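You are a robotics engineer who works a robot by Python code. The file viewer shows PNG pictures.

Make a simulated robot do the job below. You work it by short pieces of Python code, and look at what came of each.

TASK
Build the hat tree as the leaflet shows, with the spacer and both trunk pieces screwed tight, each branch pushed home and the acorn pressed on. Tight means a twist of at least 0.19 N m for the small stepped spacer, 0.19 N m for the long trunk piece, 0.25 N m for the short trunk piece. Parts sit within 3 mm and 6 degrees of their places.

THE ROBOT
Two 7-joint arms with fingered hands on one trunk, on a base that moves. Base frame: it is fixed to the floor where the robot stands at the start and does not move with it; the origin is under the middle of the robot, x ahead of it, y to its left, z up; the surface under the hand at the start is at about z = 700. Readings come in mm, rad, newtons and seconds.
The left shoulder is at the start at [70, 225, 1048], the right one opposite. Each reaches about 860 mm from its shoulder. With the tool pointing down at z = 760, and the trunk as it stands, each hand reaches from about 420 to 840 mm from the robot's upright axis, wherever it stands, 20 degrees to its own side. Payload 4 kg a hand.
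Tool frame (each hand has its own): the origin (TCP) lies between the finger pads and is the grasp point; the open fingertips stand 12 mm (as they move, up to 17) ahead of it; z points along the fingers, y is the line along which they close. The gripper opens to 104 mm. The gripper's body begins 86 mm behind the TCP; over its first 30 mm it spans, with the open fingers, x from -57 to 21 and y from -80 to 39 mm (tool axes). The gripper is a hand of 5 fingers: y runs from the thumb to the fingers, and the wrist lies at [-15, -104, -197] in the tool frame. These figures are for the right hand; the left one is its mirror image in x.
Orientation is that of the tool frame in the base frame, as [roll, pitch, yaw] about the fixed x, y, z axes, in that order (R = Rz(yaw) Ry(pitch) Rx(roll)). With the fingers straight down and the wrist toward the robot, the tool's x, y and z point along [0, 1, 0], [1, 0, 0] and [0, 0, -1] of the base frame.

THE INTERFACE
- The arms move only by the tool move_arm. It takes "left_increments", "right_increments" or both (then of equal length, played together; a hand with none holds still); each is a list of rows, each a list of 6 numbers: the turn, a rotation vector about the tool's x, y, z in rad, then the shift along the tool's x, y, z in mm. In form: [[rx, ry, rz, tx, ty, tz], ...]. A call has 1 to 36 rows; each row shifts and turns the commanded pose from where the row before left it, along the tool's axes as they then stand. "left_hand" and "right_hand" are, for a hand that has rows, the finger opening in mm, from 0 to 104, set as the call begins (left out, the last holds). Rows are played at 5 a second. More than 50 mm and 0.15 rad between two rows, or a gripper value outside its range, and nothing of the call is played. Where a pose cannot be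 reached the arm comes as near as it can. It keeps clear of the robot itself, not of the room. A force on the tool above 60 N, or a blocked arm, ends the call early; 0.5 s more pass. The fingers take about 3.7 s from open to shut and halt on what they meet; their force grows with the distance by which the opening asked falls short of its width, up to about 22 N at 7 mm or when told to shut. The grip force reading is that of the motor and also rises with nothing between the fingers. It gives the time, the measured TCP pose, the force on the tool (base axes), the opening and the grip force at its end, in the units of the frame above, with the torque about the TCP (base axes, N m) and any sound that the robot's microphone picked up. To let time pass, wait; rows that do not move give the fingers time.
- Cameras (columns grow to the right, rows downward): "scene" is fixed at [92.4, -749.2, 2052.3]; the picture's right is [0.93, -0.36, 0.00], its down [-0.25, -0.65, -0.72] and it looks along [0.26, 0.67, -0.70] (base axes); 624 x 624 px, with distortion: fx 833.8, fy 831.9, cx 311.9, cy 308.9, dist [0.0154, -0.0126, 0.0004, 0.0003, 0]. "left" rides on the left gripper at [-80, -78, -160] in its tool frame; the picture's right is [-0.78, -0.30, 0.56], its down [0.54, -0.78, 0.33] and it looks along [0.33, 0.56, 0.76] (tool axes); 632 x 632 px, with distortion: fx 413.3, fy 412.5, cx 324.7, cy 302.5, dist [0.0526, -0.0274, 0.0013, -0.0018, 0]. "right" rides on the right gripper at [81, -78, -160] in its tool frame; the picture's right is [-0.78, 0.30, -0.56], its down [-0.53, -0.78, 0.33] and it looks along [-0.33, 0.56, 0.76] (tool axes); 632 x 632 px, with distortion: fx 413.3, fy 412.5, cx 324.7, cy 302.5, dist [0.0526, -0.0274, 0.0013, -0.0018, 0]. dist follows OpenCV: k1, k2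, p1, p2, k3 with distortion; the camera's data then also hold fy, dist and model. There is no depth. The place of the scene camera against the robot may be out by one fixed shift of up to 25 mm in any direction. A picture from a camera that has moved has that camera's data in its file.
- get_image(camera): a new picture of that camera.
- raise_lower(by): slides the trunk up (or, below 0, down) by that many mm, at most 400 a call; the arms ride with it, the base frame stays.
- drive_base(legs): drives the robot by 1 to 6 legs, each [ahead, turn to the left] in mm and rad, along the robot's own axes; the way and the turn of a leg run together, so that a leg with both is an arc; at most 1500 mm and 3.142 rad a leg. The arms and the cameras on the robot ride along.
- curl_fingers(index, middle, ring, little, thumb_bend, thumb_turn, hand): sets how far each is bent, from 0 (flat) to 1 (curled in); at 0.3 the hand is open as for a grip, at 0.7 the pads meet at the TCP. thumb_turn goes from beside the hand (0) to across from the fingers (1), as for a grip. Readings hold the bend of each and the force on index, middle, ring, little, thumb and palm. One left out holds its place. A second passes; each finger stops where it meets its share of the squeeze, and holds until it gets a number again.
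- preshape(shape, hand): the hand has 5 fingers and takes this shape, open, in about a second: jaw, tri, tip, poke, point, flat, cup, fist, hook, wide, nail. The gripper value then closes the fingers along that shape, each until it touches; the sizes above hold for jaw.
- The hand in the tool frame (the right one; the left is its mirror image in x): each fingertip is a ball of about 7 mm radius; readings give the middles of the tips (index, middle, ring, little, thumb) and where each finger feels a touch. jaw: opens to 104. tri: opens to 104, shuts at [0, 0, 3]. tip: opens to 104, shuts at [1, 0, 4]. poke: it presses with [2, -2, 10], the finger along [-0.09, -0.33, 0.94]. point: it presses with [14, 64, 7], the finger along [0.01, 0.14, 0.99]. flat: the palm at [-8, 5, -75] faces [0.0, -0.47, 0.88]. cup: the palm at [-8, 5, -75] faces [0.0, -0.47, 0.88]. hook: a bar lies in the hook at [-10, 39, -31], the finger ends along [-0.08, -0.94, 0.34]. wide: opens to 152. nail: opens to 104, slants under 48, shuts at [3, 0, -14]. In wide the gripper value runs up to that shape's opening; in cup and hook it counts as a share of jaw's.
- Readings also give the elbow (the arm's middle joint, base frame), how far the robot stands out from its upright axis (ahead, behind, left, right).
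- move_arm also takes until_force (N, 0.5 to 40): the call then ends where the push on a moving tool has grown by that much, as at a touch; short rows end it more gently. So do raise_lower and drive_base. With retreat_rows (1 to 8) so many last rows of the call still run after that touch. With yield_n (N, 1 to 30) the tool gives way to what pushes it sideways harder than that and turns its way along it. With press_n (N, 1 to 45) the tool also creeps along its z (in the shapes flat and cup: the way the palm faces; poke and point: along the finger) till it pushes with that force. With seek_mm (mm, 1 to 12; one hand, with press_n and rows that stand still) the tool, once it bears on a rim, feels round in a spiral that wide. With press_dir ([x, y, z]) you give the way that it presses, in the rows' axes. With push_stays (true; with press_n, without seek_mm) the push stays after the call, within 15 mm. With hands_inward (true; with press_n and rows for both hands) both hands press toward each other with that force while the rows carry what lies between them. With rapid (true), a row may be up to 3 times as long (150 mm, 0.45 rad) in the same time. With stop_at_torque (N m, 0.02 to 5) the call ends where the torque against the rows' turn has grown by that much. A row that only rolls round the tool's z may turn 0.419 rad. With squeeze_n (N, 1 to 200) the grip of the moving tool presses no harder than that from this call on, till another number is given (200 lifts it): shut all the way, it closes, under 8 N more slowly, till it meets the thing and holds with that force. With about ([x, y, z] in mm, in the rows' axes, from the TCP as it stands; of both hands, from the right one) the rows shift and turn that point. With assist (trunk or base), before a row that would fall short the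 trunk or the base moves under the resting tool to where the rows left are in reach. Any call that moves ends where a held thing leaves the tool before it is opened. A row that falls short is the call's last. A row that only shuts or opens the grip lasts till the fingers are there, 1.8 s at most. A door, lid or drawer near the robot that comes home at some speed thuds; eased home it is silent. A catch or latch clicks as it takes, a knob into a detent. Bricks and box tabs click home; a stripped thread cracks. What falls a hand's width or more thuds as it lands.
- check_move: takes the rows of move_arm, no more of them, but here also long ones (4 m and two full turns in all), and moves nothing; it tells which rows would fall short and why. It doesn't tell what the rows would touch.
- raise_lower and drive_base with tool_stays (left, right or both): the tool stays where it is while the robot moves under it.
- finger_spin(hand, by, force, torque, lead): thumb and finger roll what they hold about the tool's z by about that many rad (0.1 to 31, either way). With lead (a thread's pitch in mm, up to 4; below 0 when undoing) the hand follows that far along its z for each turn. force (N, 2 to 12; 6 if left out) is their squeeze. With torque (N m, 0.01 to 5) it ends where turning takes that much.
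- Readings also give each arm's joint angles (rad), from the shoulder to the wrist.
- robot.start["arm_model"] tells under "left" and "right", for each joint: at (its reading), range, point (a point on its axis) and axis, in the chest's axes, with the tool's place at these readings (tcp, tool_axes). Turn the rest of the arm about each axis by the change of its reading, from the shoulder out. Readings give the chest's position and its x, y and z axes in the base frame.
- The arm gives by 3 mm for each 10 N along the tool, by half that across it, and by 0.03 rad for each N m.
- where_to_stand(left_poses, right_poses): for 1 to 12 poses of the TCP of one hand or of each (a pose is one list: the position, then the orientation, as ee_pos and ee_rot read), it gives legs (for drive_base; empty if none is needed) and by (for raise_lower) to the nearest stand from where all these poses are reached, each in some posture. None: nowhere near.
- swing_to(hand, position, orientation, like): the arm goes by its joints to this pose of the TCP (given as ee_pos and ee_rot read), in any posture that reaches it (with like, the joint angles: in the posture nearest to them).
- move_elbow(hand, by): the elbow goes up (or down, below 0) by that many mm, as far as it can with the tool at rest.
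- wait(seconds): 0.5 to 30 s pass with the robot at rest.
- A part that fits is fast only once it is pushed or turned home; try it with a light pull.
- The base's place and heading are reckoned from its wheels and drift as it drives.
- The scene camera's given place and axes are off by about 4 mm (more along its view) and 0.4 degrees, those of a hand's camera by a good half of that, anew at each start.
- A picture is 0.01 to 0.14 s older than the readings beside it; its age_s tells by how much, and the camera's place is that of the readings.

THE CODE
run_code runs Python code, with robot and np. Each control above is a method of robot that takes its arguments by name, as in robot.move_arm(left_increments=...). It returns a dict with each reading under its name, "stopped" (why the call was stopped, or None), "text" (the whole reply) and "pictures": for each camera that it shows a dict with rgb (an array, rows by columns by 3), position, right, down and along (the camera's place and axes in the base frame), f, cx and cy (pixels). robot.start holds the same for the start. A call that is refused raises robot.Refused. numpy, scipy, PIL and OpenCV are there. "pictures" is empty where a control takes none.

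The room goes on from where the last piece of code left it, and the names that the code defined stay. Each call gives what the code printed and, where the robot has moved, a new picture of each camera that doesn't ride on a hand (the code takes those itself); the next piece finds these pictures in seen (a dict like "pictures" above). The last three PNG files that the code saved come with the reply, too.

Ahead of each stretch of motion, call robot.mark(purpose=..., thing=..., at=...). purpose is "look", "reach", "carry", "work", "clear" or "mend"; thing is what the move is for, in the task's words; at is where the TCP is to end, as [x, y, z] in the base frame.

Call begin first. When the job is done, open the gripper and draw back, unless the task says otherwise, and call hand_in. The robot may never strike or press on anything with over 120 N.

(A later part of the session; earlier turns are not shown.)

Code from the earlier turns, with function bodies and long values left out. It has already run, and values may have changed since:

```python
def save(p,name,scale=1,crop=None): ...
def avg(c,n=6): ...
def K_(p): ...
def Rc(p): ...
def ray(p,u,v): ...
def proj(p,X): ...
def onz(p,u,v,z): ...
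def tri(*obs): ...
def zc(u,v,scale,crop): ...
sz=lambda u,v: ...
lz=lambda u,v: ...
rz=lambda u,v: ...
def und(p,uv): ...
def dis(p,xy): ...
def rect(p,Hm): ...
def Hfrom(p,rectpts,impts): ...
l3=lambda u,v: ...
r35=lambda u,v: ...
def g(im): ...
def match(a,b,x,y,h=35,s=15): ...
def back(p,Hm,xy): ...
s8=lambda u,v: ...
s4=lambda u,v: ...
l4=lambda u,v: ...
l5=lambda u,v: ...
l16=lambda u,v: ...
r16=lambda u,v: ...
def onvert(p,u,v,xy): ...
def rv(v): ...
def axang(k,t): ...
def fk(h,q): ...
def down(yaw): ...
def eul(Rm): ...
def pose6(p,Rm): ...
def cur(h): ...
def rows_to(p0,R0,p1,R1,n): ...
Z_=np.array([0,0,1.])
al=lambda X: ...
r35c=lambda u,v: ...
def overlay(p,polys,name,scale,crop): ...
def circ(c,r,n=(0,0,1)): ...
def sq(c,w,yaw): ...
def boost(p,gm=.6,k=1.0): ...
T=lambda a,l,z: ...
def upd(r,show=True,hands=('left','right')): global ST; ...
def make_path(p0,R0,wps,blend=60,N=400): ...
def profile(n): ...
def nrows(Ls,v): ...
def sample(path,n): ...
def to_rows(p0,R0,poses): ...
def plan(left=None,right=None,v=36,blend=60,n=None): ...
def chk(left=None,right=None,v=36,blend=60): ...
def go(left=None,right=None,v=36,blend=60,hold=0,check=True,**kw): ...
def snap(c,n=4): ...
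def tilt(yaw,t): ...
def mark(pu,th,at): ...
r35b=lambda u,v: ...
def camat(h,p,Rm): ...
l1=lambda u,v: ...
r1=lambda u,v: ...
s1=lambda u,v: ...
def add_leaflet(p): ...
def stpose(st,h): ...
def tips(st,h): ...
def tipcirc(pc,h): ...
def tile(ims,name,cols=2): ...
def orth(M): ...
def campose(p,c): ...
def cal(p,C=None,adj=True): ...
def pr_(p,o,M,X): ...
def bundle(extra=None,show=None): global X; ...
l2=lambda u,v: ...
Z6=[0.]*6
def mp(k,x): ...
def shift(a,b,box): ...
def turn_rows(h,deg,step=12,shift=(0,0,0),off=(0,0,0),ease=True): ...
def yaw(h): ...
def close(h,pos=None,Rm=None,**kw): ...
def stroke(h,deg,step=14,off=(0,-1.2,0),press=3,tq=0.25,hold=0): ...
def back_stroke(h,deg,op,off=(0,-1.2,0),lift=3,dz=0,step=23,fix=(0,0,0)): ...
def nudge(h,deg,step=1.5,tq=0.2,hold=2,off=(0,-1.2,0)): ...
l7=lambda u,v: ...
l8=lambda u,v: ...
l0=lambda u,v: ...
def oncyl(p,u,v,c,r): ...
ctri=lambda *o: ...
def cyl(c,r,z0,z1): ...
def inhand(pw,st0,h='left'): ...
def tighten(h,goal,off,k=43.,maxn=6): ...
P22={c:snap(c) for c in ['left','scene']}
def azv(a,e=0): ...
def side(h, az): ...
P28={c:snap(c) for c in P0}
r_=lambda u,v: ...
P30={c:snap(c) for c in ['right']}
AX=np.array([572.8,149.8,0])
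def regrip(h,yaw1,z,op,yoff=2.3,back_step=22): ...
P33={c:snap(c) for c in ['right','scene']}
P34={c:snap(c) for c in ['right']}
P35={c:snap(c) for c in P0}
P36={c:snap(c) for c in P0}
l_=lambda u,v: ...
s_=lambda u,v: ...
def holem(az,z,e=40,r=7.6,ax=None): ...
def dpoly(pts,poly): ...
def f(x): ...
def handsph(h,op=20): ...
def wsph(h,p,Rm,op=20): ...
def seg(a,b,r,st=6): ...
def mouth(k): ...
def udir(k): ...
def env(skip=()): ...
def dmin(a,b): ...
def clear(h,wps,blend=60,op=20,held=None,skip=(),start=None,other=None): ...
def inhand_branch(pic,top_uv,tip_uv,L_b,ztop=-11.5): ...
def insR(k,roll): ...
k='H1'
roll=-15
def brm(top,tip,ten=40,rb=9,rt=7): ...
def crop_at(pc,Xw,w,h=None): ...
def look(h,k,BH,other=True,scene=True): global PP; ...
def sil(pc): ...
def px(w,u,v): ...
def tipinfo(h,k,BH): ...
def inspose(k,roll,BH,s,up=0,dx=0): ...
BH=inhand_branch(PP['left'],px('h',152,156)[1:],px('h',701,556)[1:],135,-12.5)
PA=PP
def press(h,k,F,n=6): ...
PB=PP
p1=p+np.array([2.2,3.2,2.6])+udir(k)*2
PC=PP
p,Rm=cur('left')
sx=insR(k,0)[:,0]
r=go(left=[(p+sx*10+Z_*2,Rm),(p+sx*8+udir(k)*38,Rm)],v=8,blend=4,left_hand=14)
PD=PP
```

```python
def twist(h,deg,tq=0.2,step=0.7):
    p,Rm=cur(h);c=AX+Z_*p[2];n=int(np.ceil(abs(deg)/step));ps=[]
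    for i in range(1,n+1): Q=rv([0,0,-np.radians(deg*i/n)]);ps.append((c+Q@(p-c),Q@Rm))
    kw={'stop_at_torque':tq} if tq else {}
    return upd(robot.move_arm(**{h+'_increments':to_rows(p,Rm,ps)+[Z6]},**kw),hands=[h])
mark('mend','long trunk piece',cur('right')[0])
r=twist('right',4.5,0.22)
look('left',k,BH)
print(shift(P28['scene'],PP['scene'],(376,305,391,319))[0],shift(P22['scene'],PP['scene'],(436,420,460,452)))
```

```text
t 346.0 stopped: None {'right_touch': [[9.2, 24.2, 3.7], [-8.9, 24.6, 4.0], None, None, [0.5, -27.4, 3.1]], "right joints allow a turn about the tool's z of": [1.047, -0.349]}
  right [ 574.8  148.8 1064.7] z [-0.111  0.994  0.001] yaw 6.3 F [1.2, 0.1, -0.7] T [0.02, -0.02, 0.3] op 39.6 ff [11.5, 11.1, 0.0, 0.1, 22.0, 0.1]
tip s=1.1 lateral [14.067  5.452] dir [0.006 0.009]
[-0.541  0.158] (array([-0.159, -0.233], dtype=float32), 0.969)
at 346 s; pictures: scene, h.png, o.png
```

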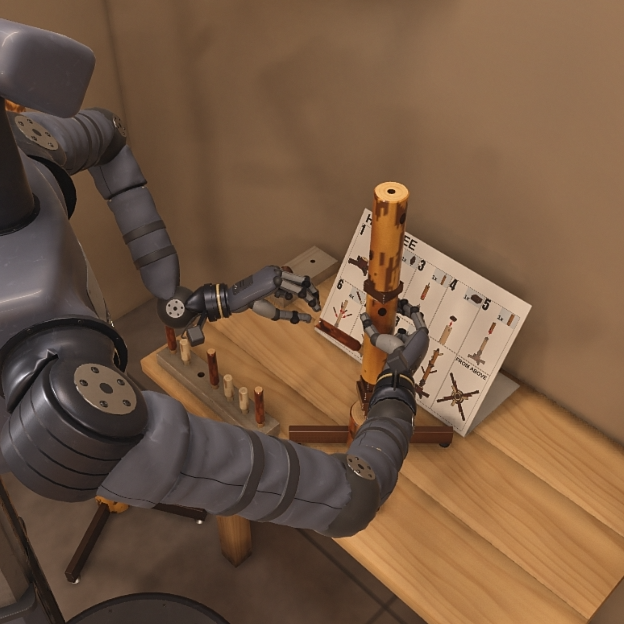

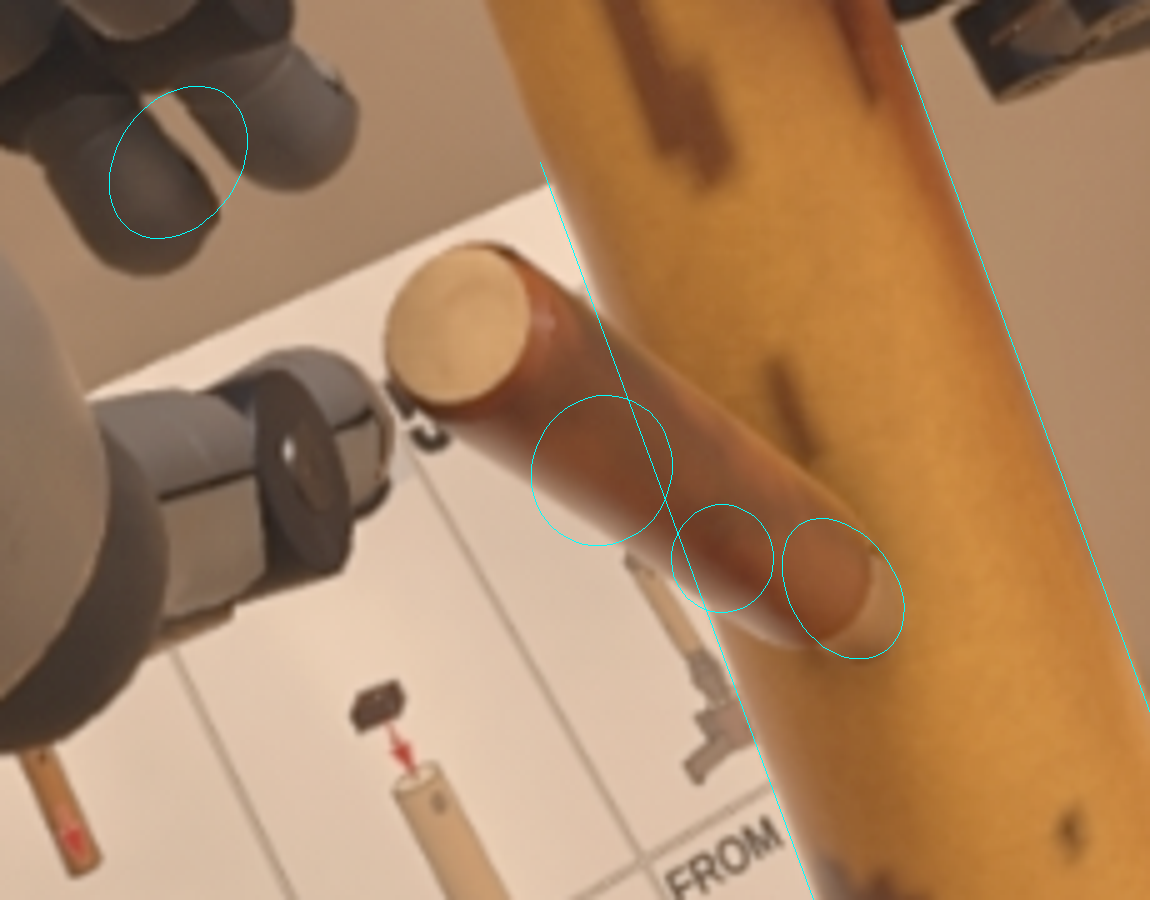

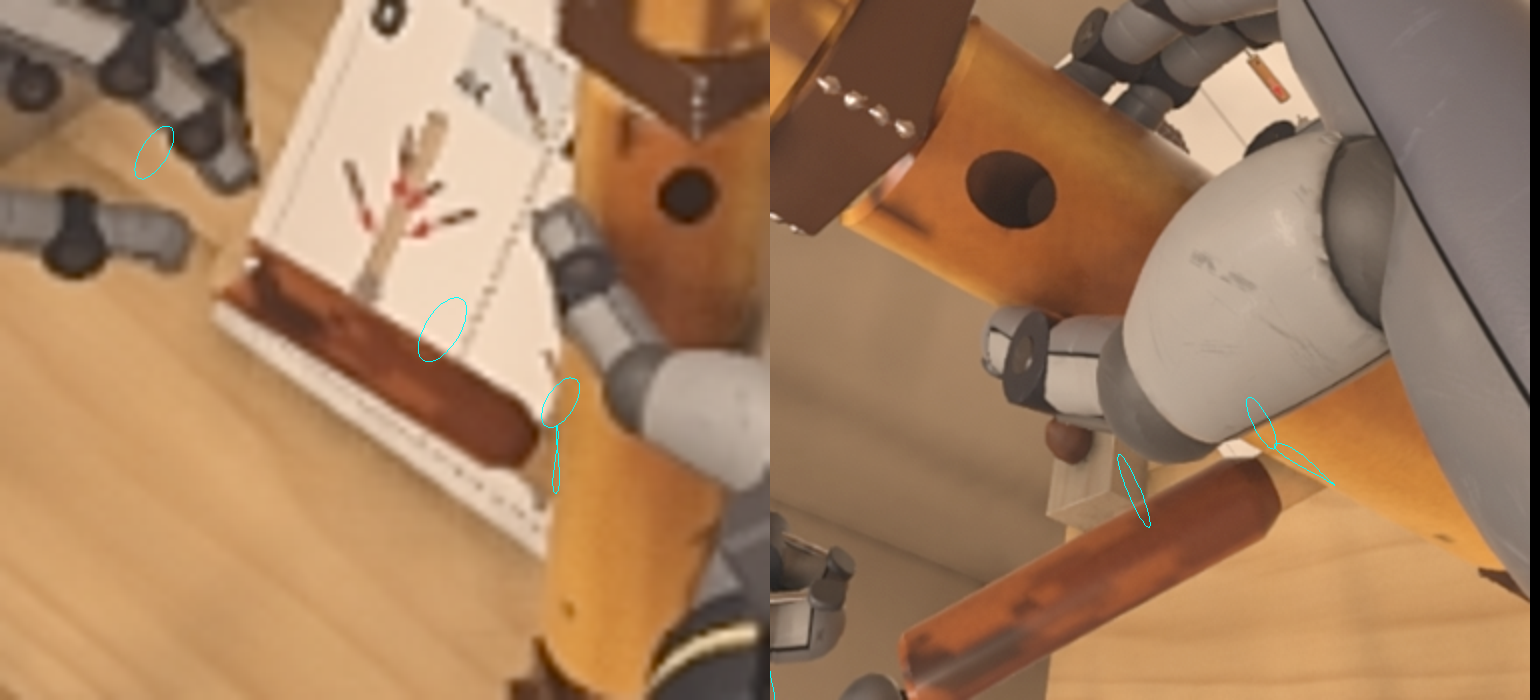

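```python
t3=ctri(px('h',458,325),px('s',233,268),px('o',135,670));v=t3[0]-mouth(k);print(t3,np.linalg.norm(v),np.degrees(np.arctan2(v[1],v[0])),np.degrees(np.arcsin(v[2]/np.linalg.norm(v))))
o,d=ray(cal(PP['left']),*px('h',458,325)[1:]);top=o+d*((t3[0]-o)@d)
Q=insR(k,roll);u=udir(k)
mark('work','dark branch',top-u*12)
r=go(left=[(top+u*20,Q),(top-u*12,Q)],v=9,blend=8,left_hand=30)
p,Rm=cur('left');print(Rm.T@(top-p))
BH=(Rm.T@(top-p),Rm.T@(top-u*135-p))
look('left',k,BH)
```

```text
(array([ 474.5,  192.9, 1036.4]), [0.8, 2.1, 2.7]) 105.442943727799 156.04501231446852 39.52115754546904
13 rows: every row is in reach
t 349.0 stopped: None {'right_touch': [[9.3, 23.9, 4.0], [-8.1, 23.6, 3.9], None, None, [0.4, -27.7, 2.9]], "left joints allow a turn about the tool's z of": [2.094, -3.316]}
  left [ 481.9  189.8 1028.6] z [ 0.701 -0.294 -0.65 ] yaw -0.5 F [-0.1, 0.4, -0.9] T [0.0, -0.02, 0.01] op 26.4 ff [0.1, 0.0, 0.0, 0.0, 0.0, 0.0]
[  0.041   0.043 -10.864]
tip s=-29.9 lateral [ 1.694 -2.476] dir [-0. -0.]
at 349 s; pictures: scene, h.png, o.png
```

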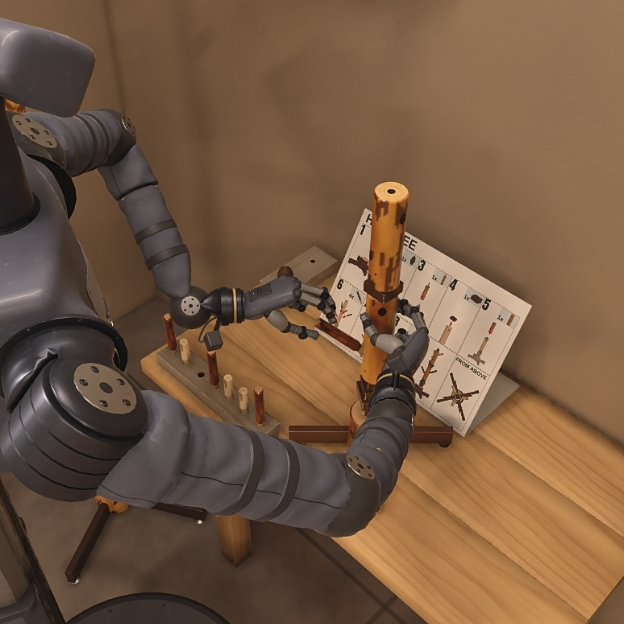

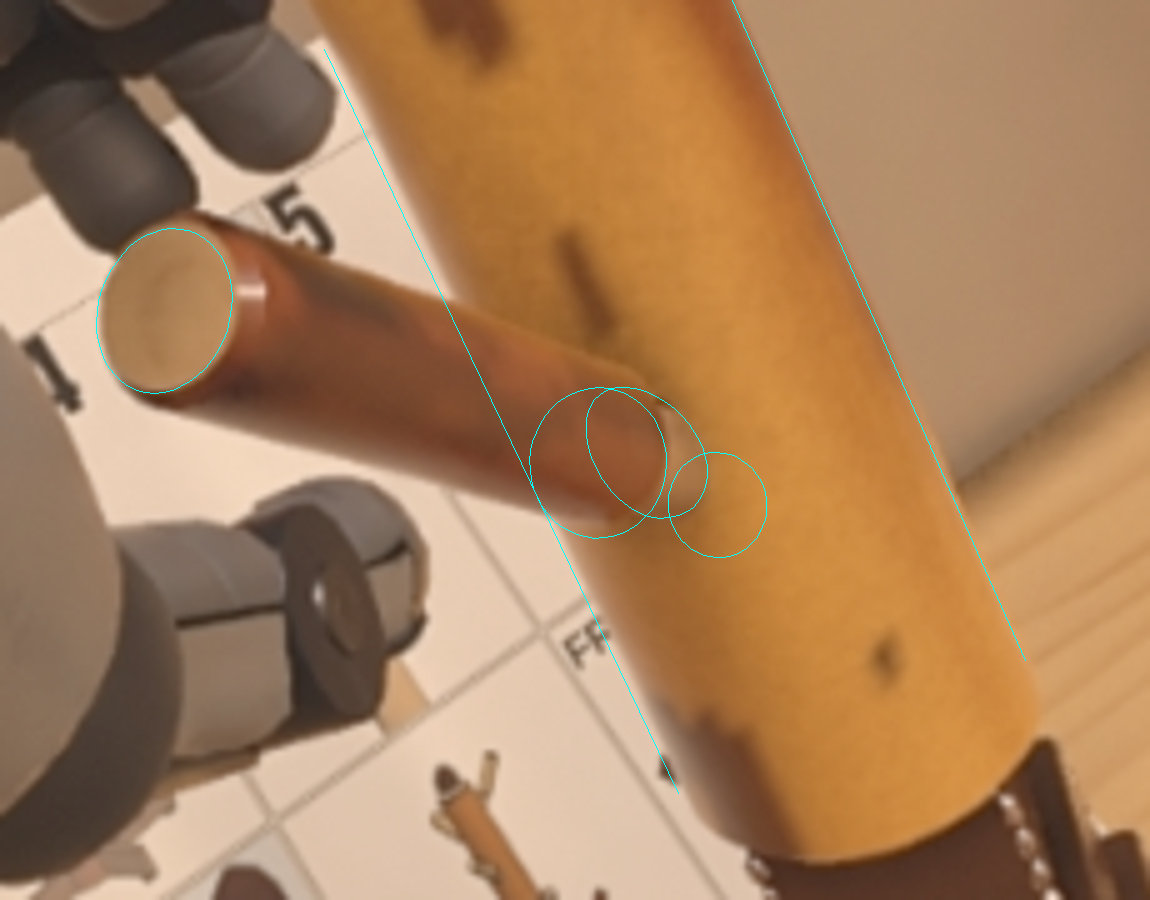

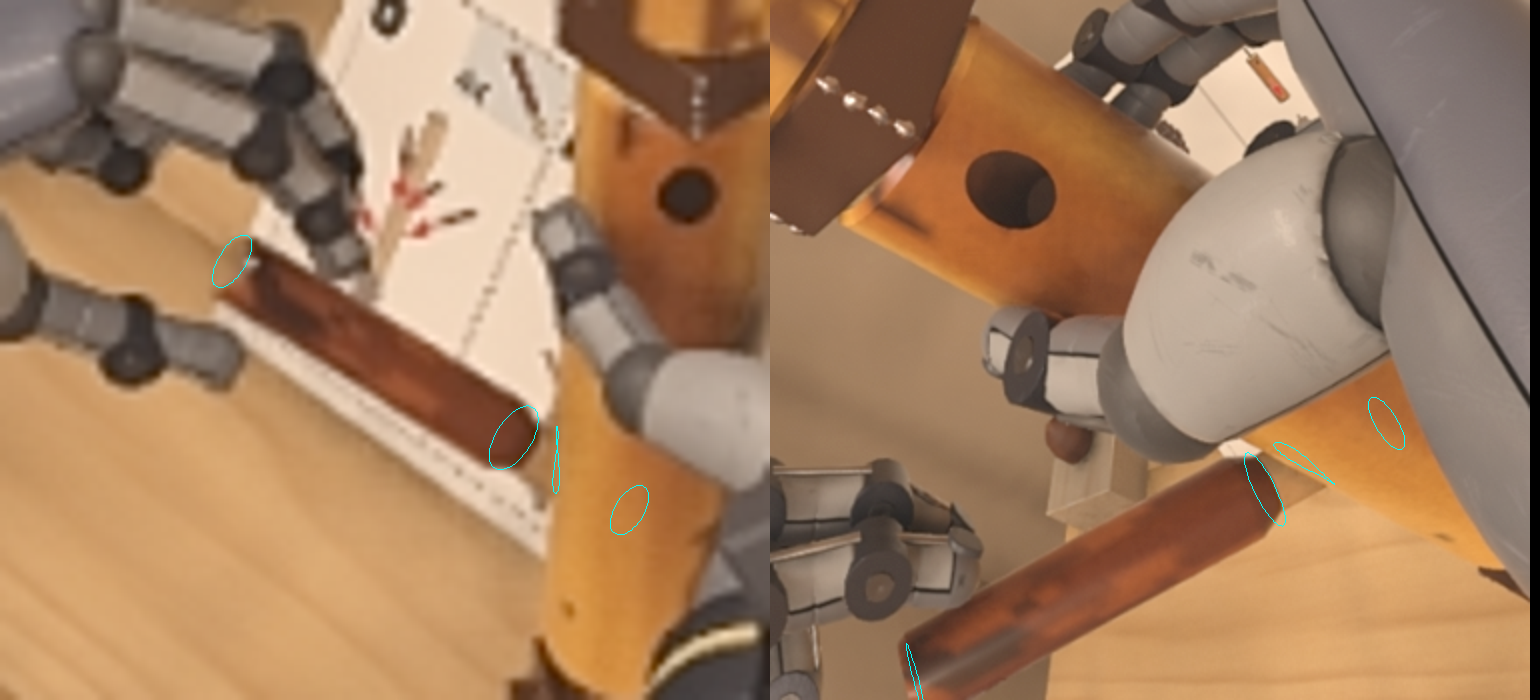

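```python
PA=PP
r=close('left',squeeze_n=9);print(r['left_fingertips'],r['right_wrist_torque'])
p,Rm=cur('left')
r=go(left=[(p-u*8,Rm)],v=1.2,until_force=9);print(r['left_fingertips'],r['right_wrist_torque'],r['right_wrist_force']);tipinfo('left',k,BH)
look('left',k,BH)
tile([overlay(boost(cal(q['right']),.75,1.1),[],None,6,(380,490,520,610)) for q in (PA,PP)],'c.png')
```

```text
t 350.5 stopped: None {'left_mean force': [0.01, -0.04, 0.28], 'left_touch': [[-6.0, 7.7, 5.0], [5.6, 9.1, 3.9], None, None, [-0.7, -6.5, 2.7]], 'right_mean force': [0.39, -0.41, -0.17], 'right_touch': [[8.4, 24.8, 4.3], [-7.8, 23.7, 4.5], None, None, [0.0, -28.0, 2.6]], "left joints allow a turn about the tool's z of": [2.094, -3.316]}
  left [ 481.9  189.9 1028.6] z [ 0.701 -0.294 -0.65 ] yaw -0.5 F [-1.2, 0.3, 0.4] T [0.05, -0.03, 0.0] op 8.2 ff [4.7, 4.0, 0.0, 0.1, 8.5, 0.0]
[[-9.5, 12.0, 4.7], [9.0, 12.9, 4.1], [24.9, -6.9, -60.7], [36.2, -7.6, -65.3], [0.2, -11.8, 3.2]] [0.03, 0.03, 0.32]
10 rows: every row is in reach
t 352.7 stopped: None {'left_touch': [[-6.1, 8.6, 4.7], [5.9, 9.4, 4.1], None, None, [0.5, -6.6, 2.6]], 'right_touch': [[9.3, 24.0, 4.0], [-7.8, 23.6, 4.3], None, None, [-0.3, -27.0, 2.3]], "left joints allow a turn about the tool's z of": [2.269, -3.316]}
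  left [ 485.4  189.  1026.3] z [ 0.703 -0.295 -0.647] yaw -0.4 F [-6.0, 2.8, 5.6] T [0.03, -0.01, -0.02] op 8.4 ff [6.0, 6.4, 0.0, 0.1, 9.3, 0.1]
[[-8.7, 11.5, 4.2], [9.0, 12.9, 4.1], [24.8, -4.6, -64.8], [37.5, -5.5, -70.9], [-1.0, -12.6, 3.2]] [-0.06, 0.05, 0.27] [2.3, -0.2, -0.1]
tip s=-34.1 lateral [ 2.235 -1.547] F(x,y,axial) [ 0.256 -0.039  8.668]
tip s=-34.1 lateral [ 2.235 -1.547] dir [-0.001  0.003]
at 353 s; pictures: scene, h.png, o.png, c.png
```

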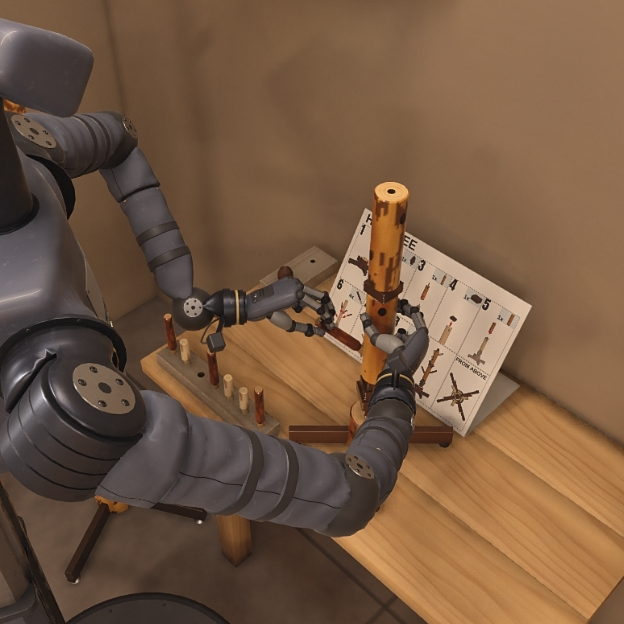

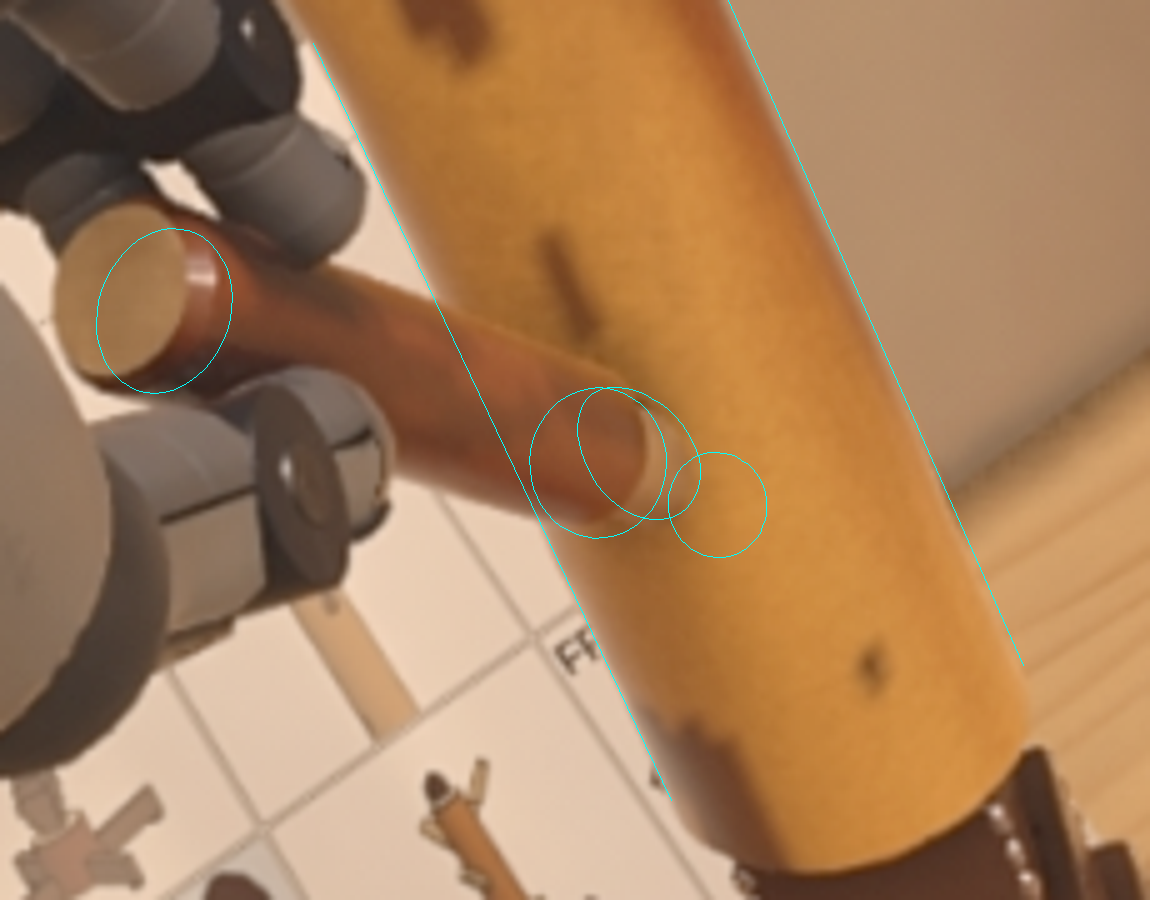

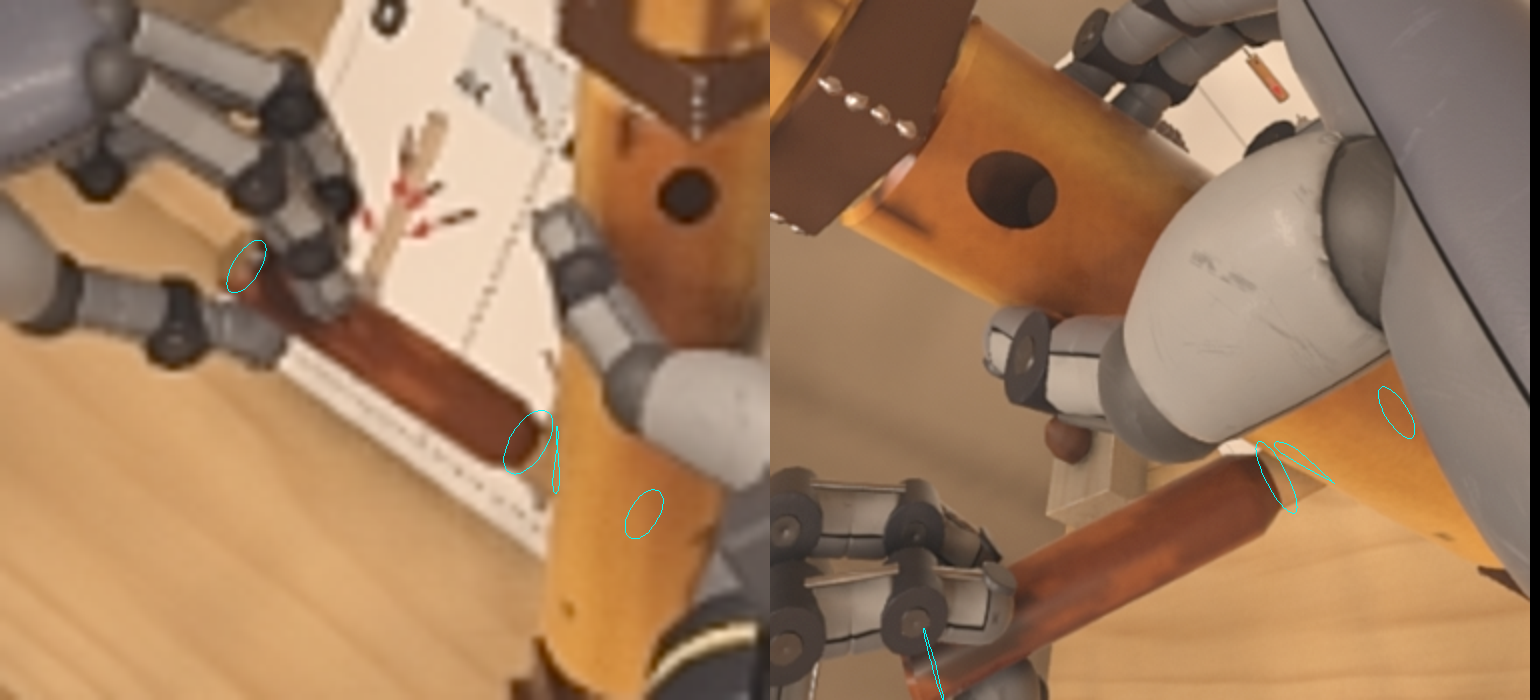

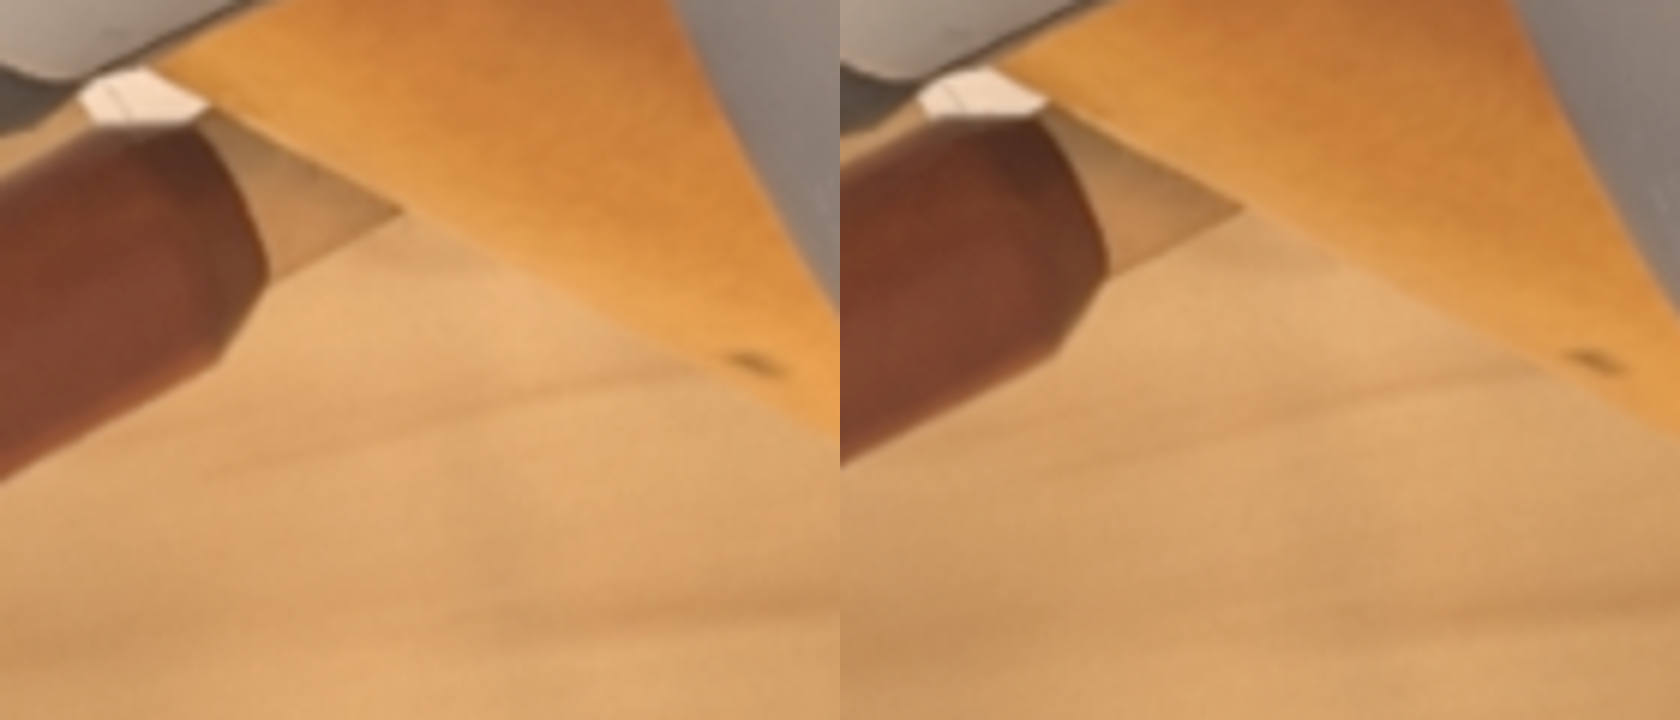

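```python
PA=PP;p,Rm=cur('left')
r=go(left=[(p+u*6.5,Rm)],v=1.5,hold=3);print(r['right_wrist_torque'],r['right_wrist_force']);tipinfo('left',k,BH)
look('left',k,BH)
tile([overlay(boost(cal(q['right']),.75,1.1),[],None,6,(380,490,520,610)) for q in (PA,PP)],'c.png')
```

```text
7 rows: every row is in reach
t 355.0 stopped: None {'left_mean force': [0.7, -0.17, 0.03], 'left_touch': [[-5.2, 6.3, 3.8], [8.0, 8.8, 3.6], None, None, [1.2, -7.5, 3.4]], 'right_mean force': [0.46, 0.05, 0.12], 'right_touch': [[9.8, 23.1, 4.7], [-7.6, 22.6, 4.7], None, None, [-0.8, -28.5, 4.3]], "left joints allow a turn about the tool's z of": [2.094, -3.316]}
  left [ 482.9  188.9 1027.4] z [ 0.702 -0.294 -0.649] yaw -0.4 F [0.8, -0.4, 0.2] T [0.0, -0.03, 0.04] op 9.8 ff [4.9, 6.3, 0.0, 0.0, 8.5, 0.0]
[-0.02, 0.03, 0.29] [1.1, -0.2, 0.3]
tip s=-31.6 lateral [ 1.284 -2.443] F(x,y,axial) [ 0.115  0.485 -0.521]
tip s=-31.6 lateral [ 1.284 -2.443] dir [0.    0.001]
at 355 s; pictures: scene, h.png, o.png, c.png
```

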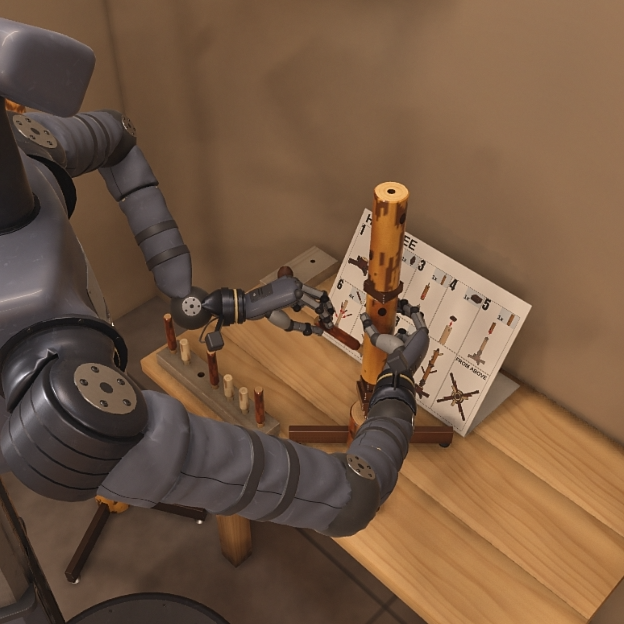

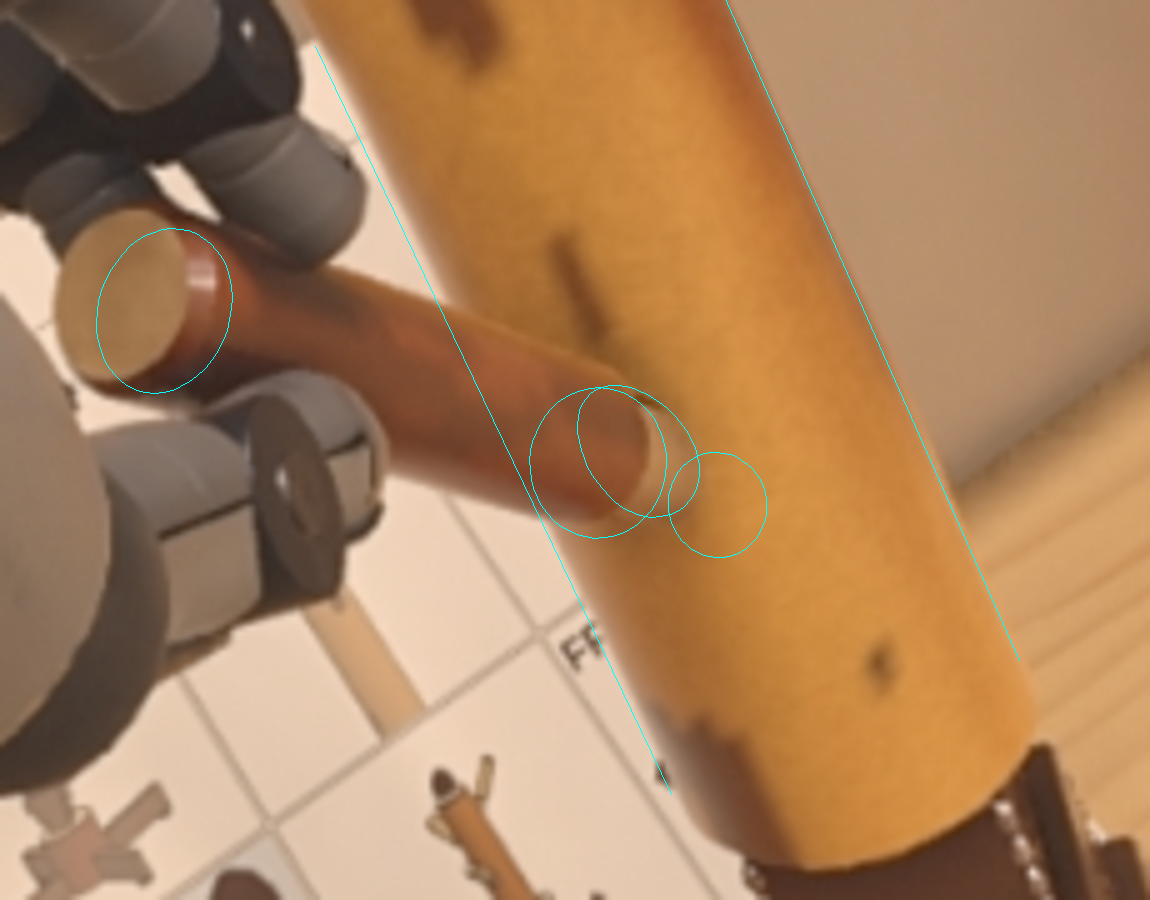

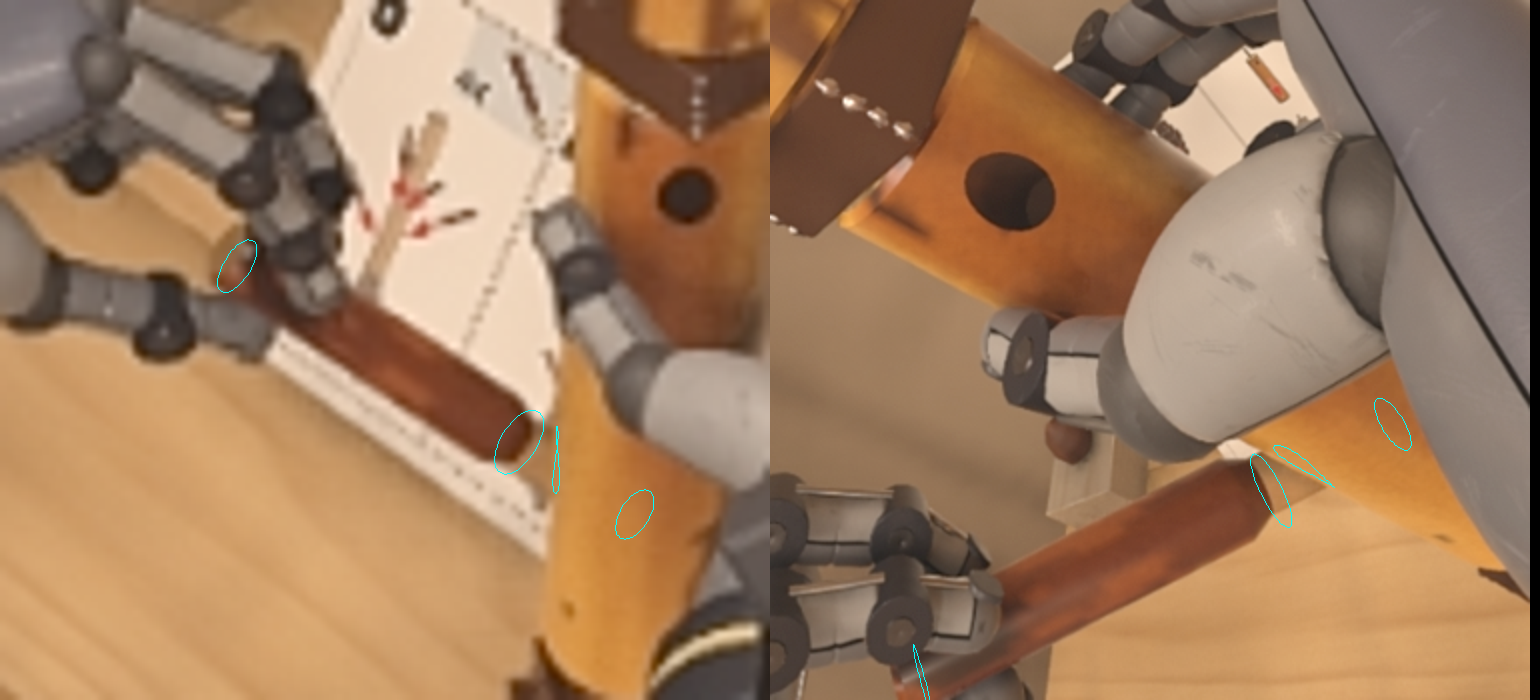

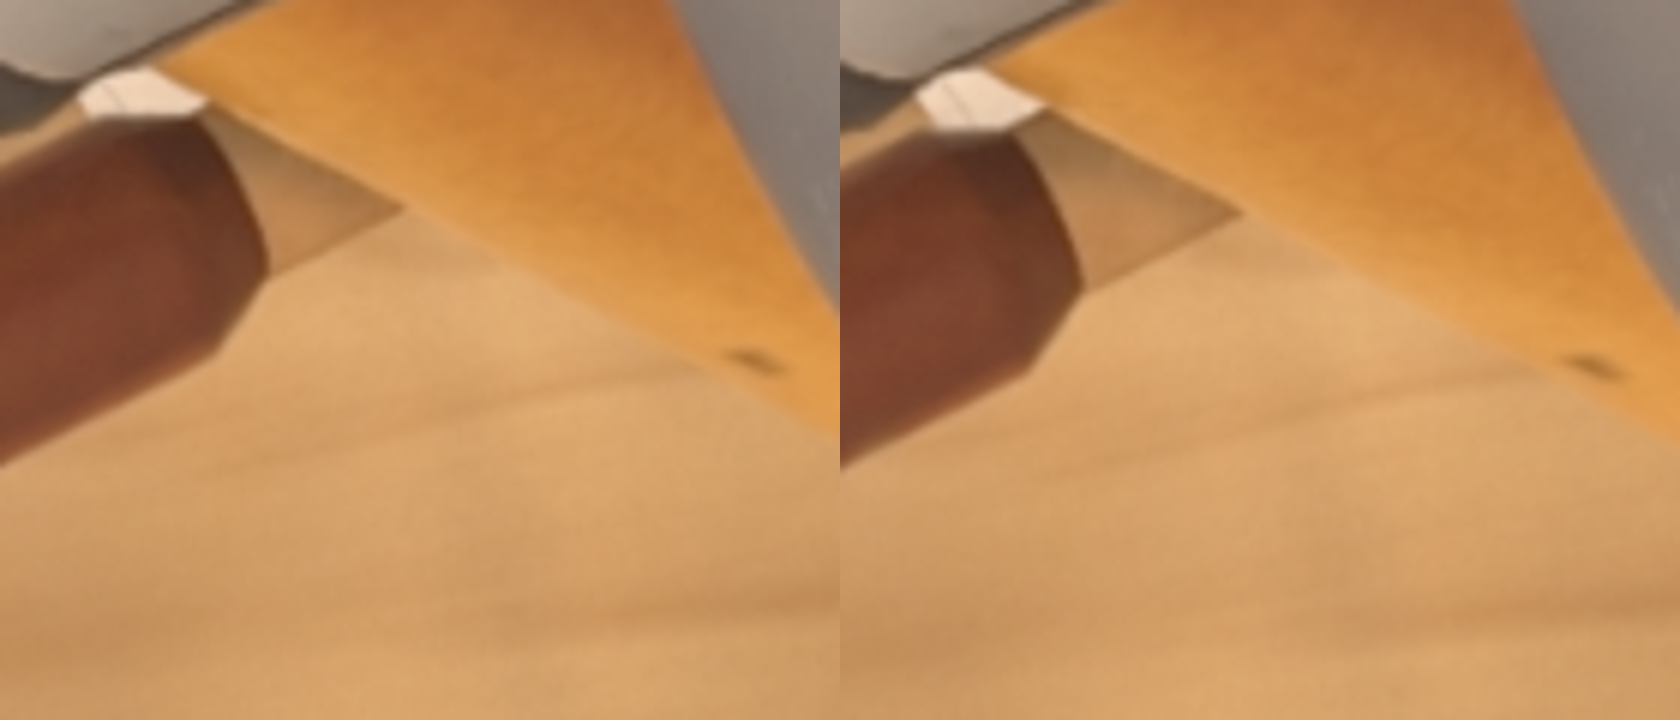

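```python
BH=inhand_branch(PP['left'],px('h',122,295)[1:],px('h',700,492)[1:],135,-15)
p,Rm=cur('left');d=mouth(k)-(p+Rm@BH[0]);print(BH,Rm.T@d/np.linalg.norm(d)*135+BH[0],np.linalg.norm(d))
mark('mend','dark branch',p)
r=go(left=[(p+u*43+insR(k,0)[:,1]*1.5,Rm)],v=6,squeeze_n=12)
look('left',k,BH)
```

```text
(array([  1.192,   1.211, -15.   ]), array([  0.602,   1.85 , 119.997])) [ -2.681   2.36  119.94 ] 107.55167966214181
11 rows: every row is in reach
t 357.5 stopped: None {'left_touch': [[-5.2, 7.0, 3.8], [7.0, 10.3, 3.9], None, None, [1.2, -7.2, 3.1]], 'right_touch': [[9.6, 22.9, 4.2], [-7.6, 23.5, 3.9], None, None, [-0.3, -28.3, 4.2]], "left joints allow a turn about the tool's z of": [1.92, -3.142]}
  left [ 453.8  202.7 1057.3] z [ 0.702 -0.294 -0.649] yaw -0.4 F [-0.5, -0.3, -0.1] T [-0.01, 0.02, -0.02] op 9.0 ff [7.5, 8.3, 0.0, 0.0, 11.6, 0.0]
tip s=16.4 lateral [3.806 0.947] dir [-0.002  0.006]
at 358 s; pictures: scene, h.png, o.png
```

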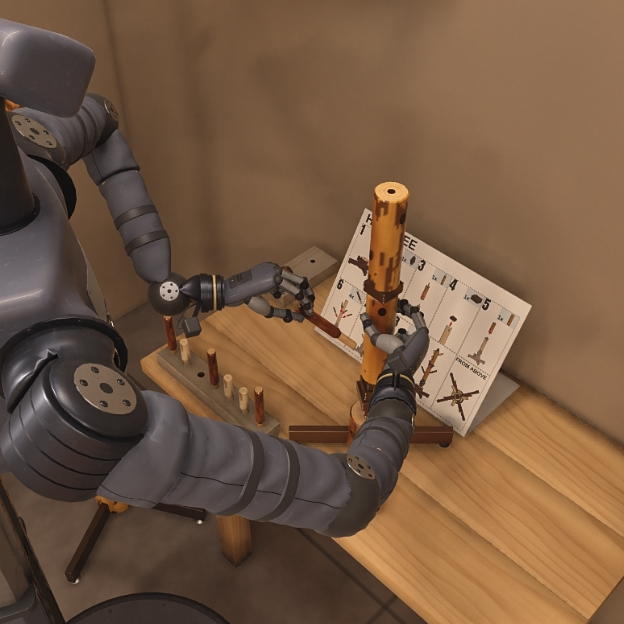

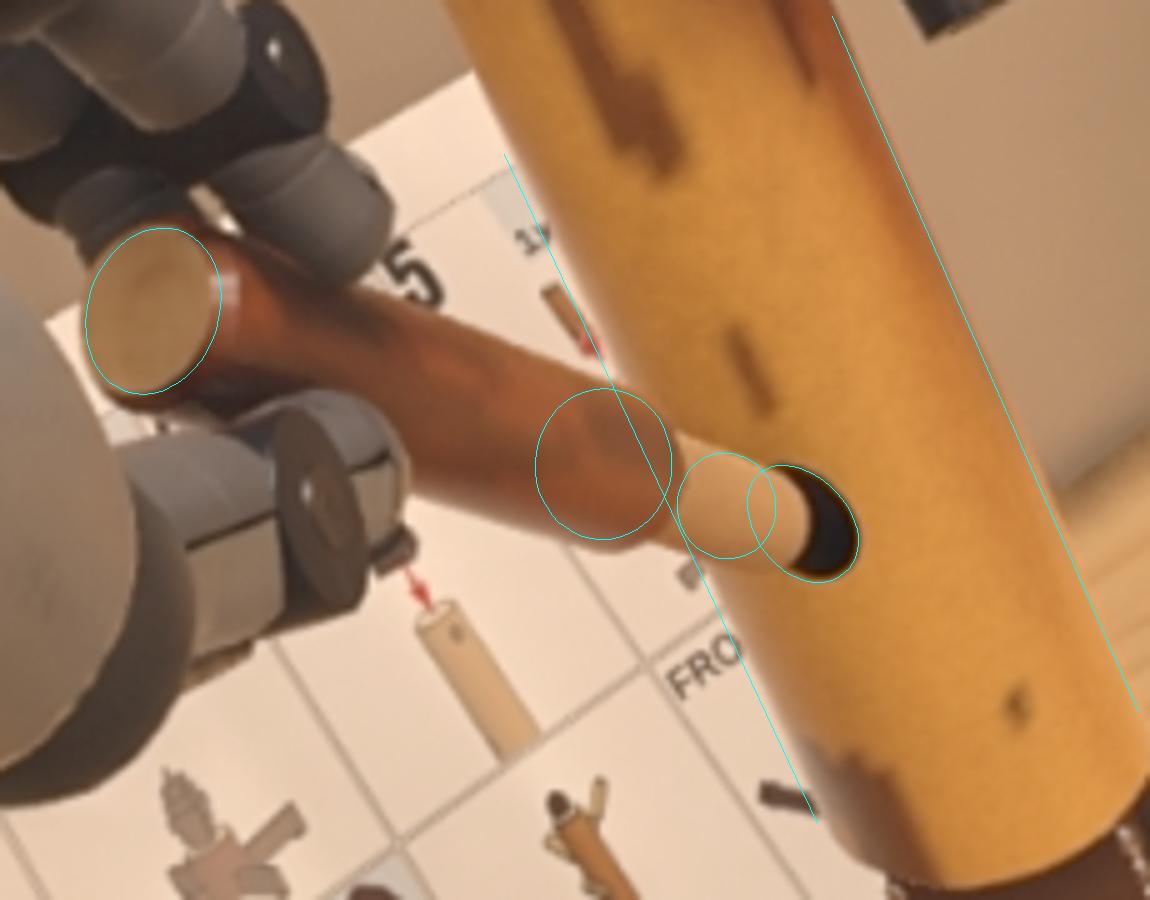

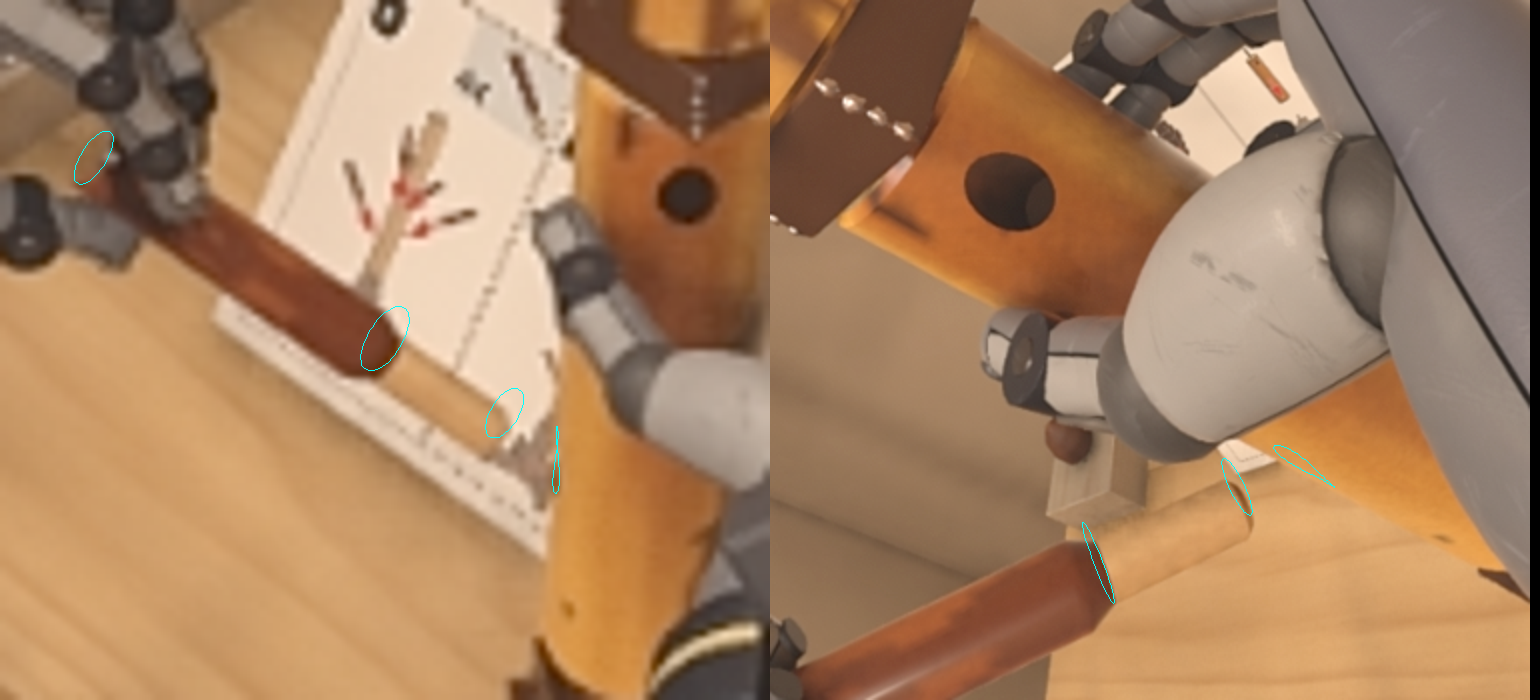

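```python
BH=inhand_branch(PP['left'],px('h',153,311)[1:],px('h',759,517)[1:],135,-15.5);print(BH);tipinfo('left',k,BH)
mark('work','dark branch',inspose(k,roll,BH,-31)[0])
r=go(left=[inspose(k,roll,BH,12,2.2),inspose(k,roll,BH,-10,2.2),inspose(k,roll,BH,-31,1)],v=3.5,blend=2,until_force=3)
s=tipinfo('left',k,BH)
if s<-24:
    p,Rm=cur('left')
    r=go(left=[(p-u*8,Rm)],v=1.5,hold=2);print(r['left_fingertips'],r['right_wrist_torque'],r['right_wrist_force']);tipinfo('left',k,BH)
look('left',k,BH)
tile([overlay(boost(cal(q['right']),.75,1.1),[],None,6,(380,490,520,610)) for q in (PA,PP)],'c.png')
```

```text
(array([  0.844,   0.8  , -15.5  ]), array([ -2.637,  -1.256, 119.439]))
tip s=16.9 lateral [-0.124 -1.219] F(x,y,axial) [-0.47  -0.3    0.197]
18 rows: every row is in reach
t 361.9 stopped: stopped in row 18 (left hand): the force on the tool changed by as much as was asked; the commanded pose now lies on the row's line, as far along as the tool got {'left_touch': [[-4.9, 6.9, 4.3], [5.7, 9.4, 3.0], None, None, [0.0, -7.0, 4.0]], 'right_touch': [[8.6, 23.0, 4.1], [-7.4, 23.7, 4.4], None, None, [0.5, -28.4, 4.2]], "left joints allow a turn about the tool's z of": [2.094, -3.316], 'stopped in row 18 (left hand)': "the force on the tool changed by as much as was asked; the commanded pose now lies on the row's line, as far along as the tool got"}
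  left [ 486.   187.4 1027.9] z [ 0.713 -0.268 -0.648] yaw 0.1 F [-1.0, 0.0, -0.1] T [0.02, 0.02, 0.0] op 9.5 ff [8.5, 9.4, 0.0, 0.1, 12.2, 0.0]
tip s=-29.3 lateral [ 1.697 -0.308] F(x,y,axial) [-0.388 -0.675  0.636]
8 rows: every row is in reach
t 364.2 stopped: None {'left_mean force': [-3.66, 1.39, 3.28], 'left_touch': [[-5.1, 7.0, 4.5], [6.9, 9.1, 3.0], None, None, [-0.3, -6.7, 2.8]], 'right_mean force': [2.68, -0.09, -0.17], 'right_touch': [[9.4, 23.5, 3.9], [-7.8, 23.4, 4.1], None, None, [0.1, -27.9, 4.4]], "left joints allow a turn about the tool's z of": [2.269, -3.316]}
  left [ 489.4  183.7 1023.5] z [ 0.716 -0.268 -0.644] yaw -0.1 F [-4.5, 1.9, 3.1] T [0.04, -0.01, -0.01] op 9.8 ff [5.5, 9.9, 0.0, 0.0, 12.6, 0.1]
[[-8.0, 10.2, 3.8], [9.1, 12.5, 2.5], [24.8, -4.6, -64.8], [37.5, -5.5, -70.9], [-0.9, -12.0, 3.1]] [0.01, 0.03, 0.22] [2.6, -0.1, -0.6]
tip s=-35.6 lateral [-0.361 -0.154] F(x,y,axial) [-0.137 -0.047  5.105]
tip s=-35.6 lateral [-0.361 -0.154] dir [ 0.001 -0.002]
at 364 s; pictures: scene, h.png, o.png, c.png
```

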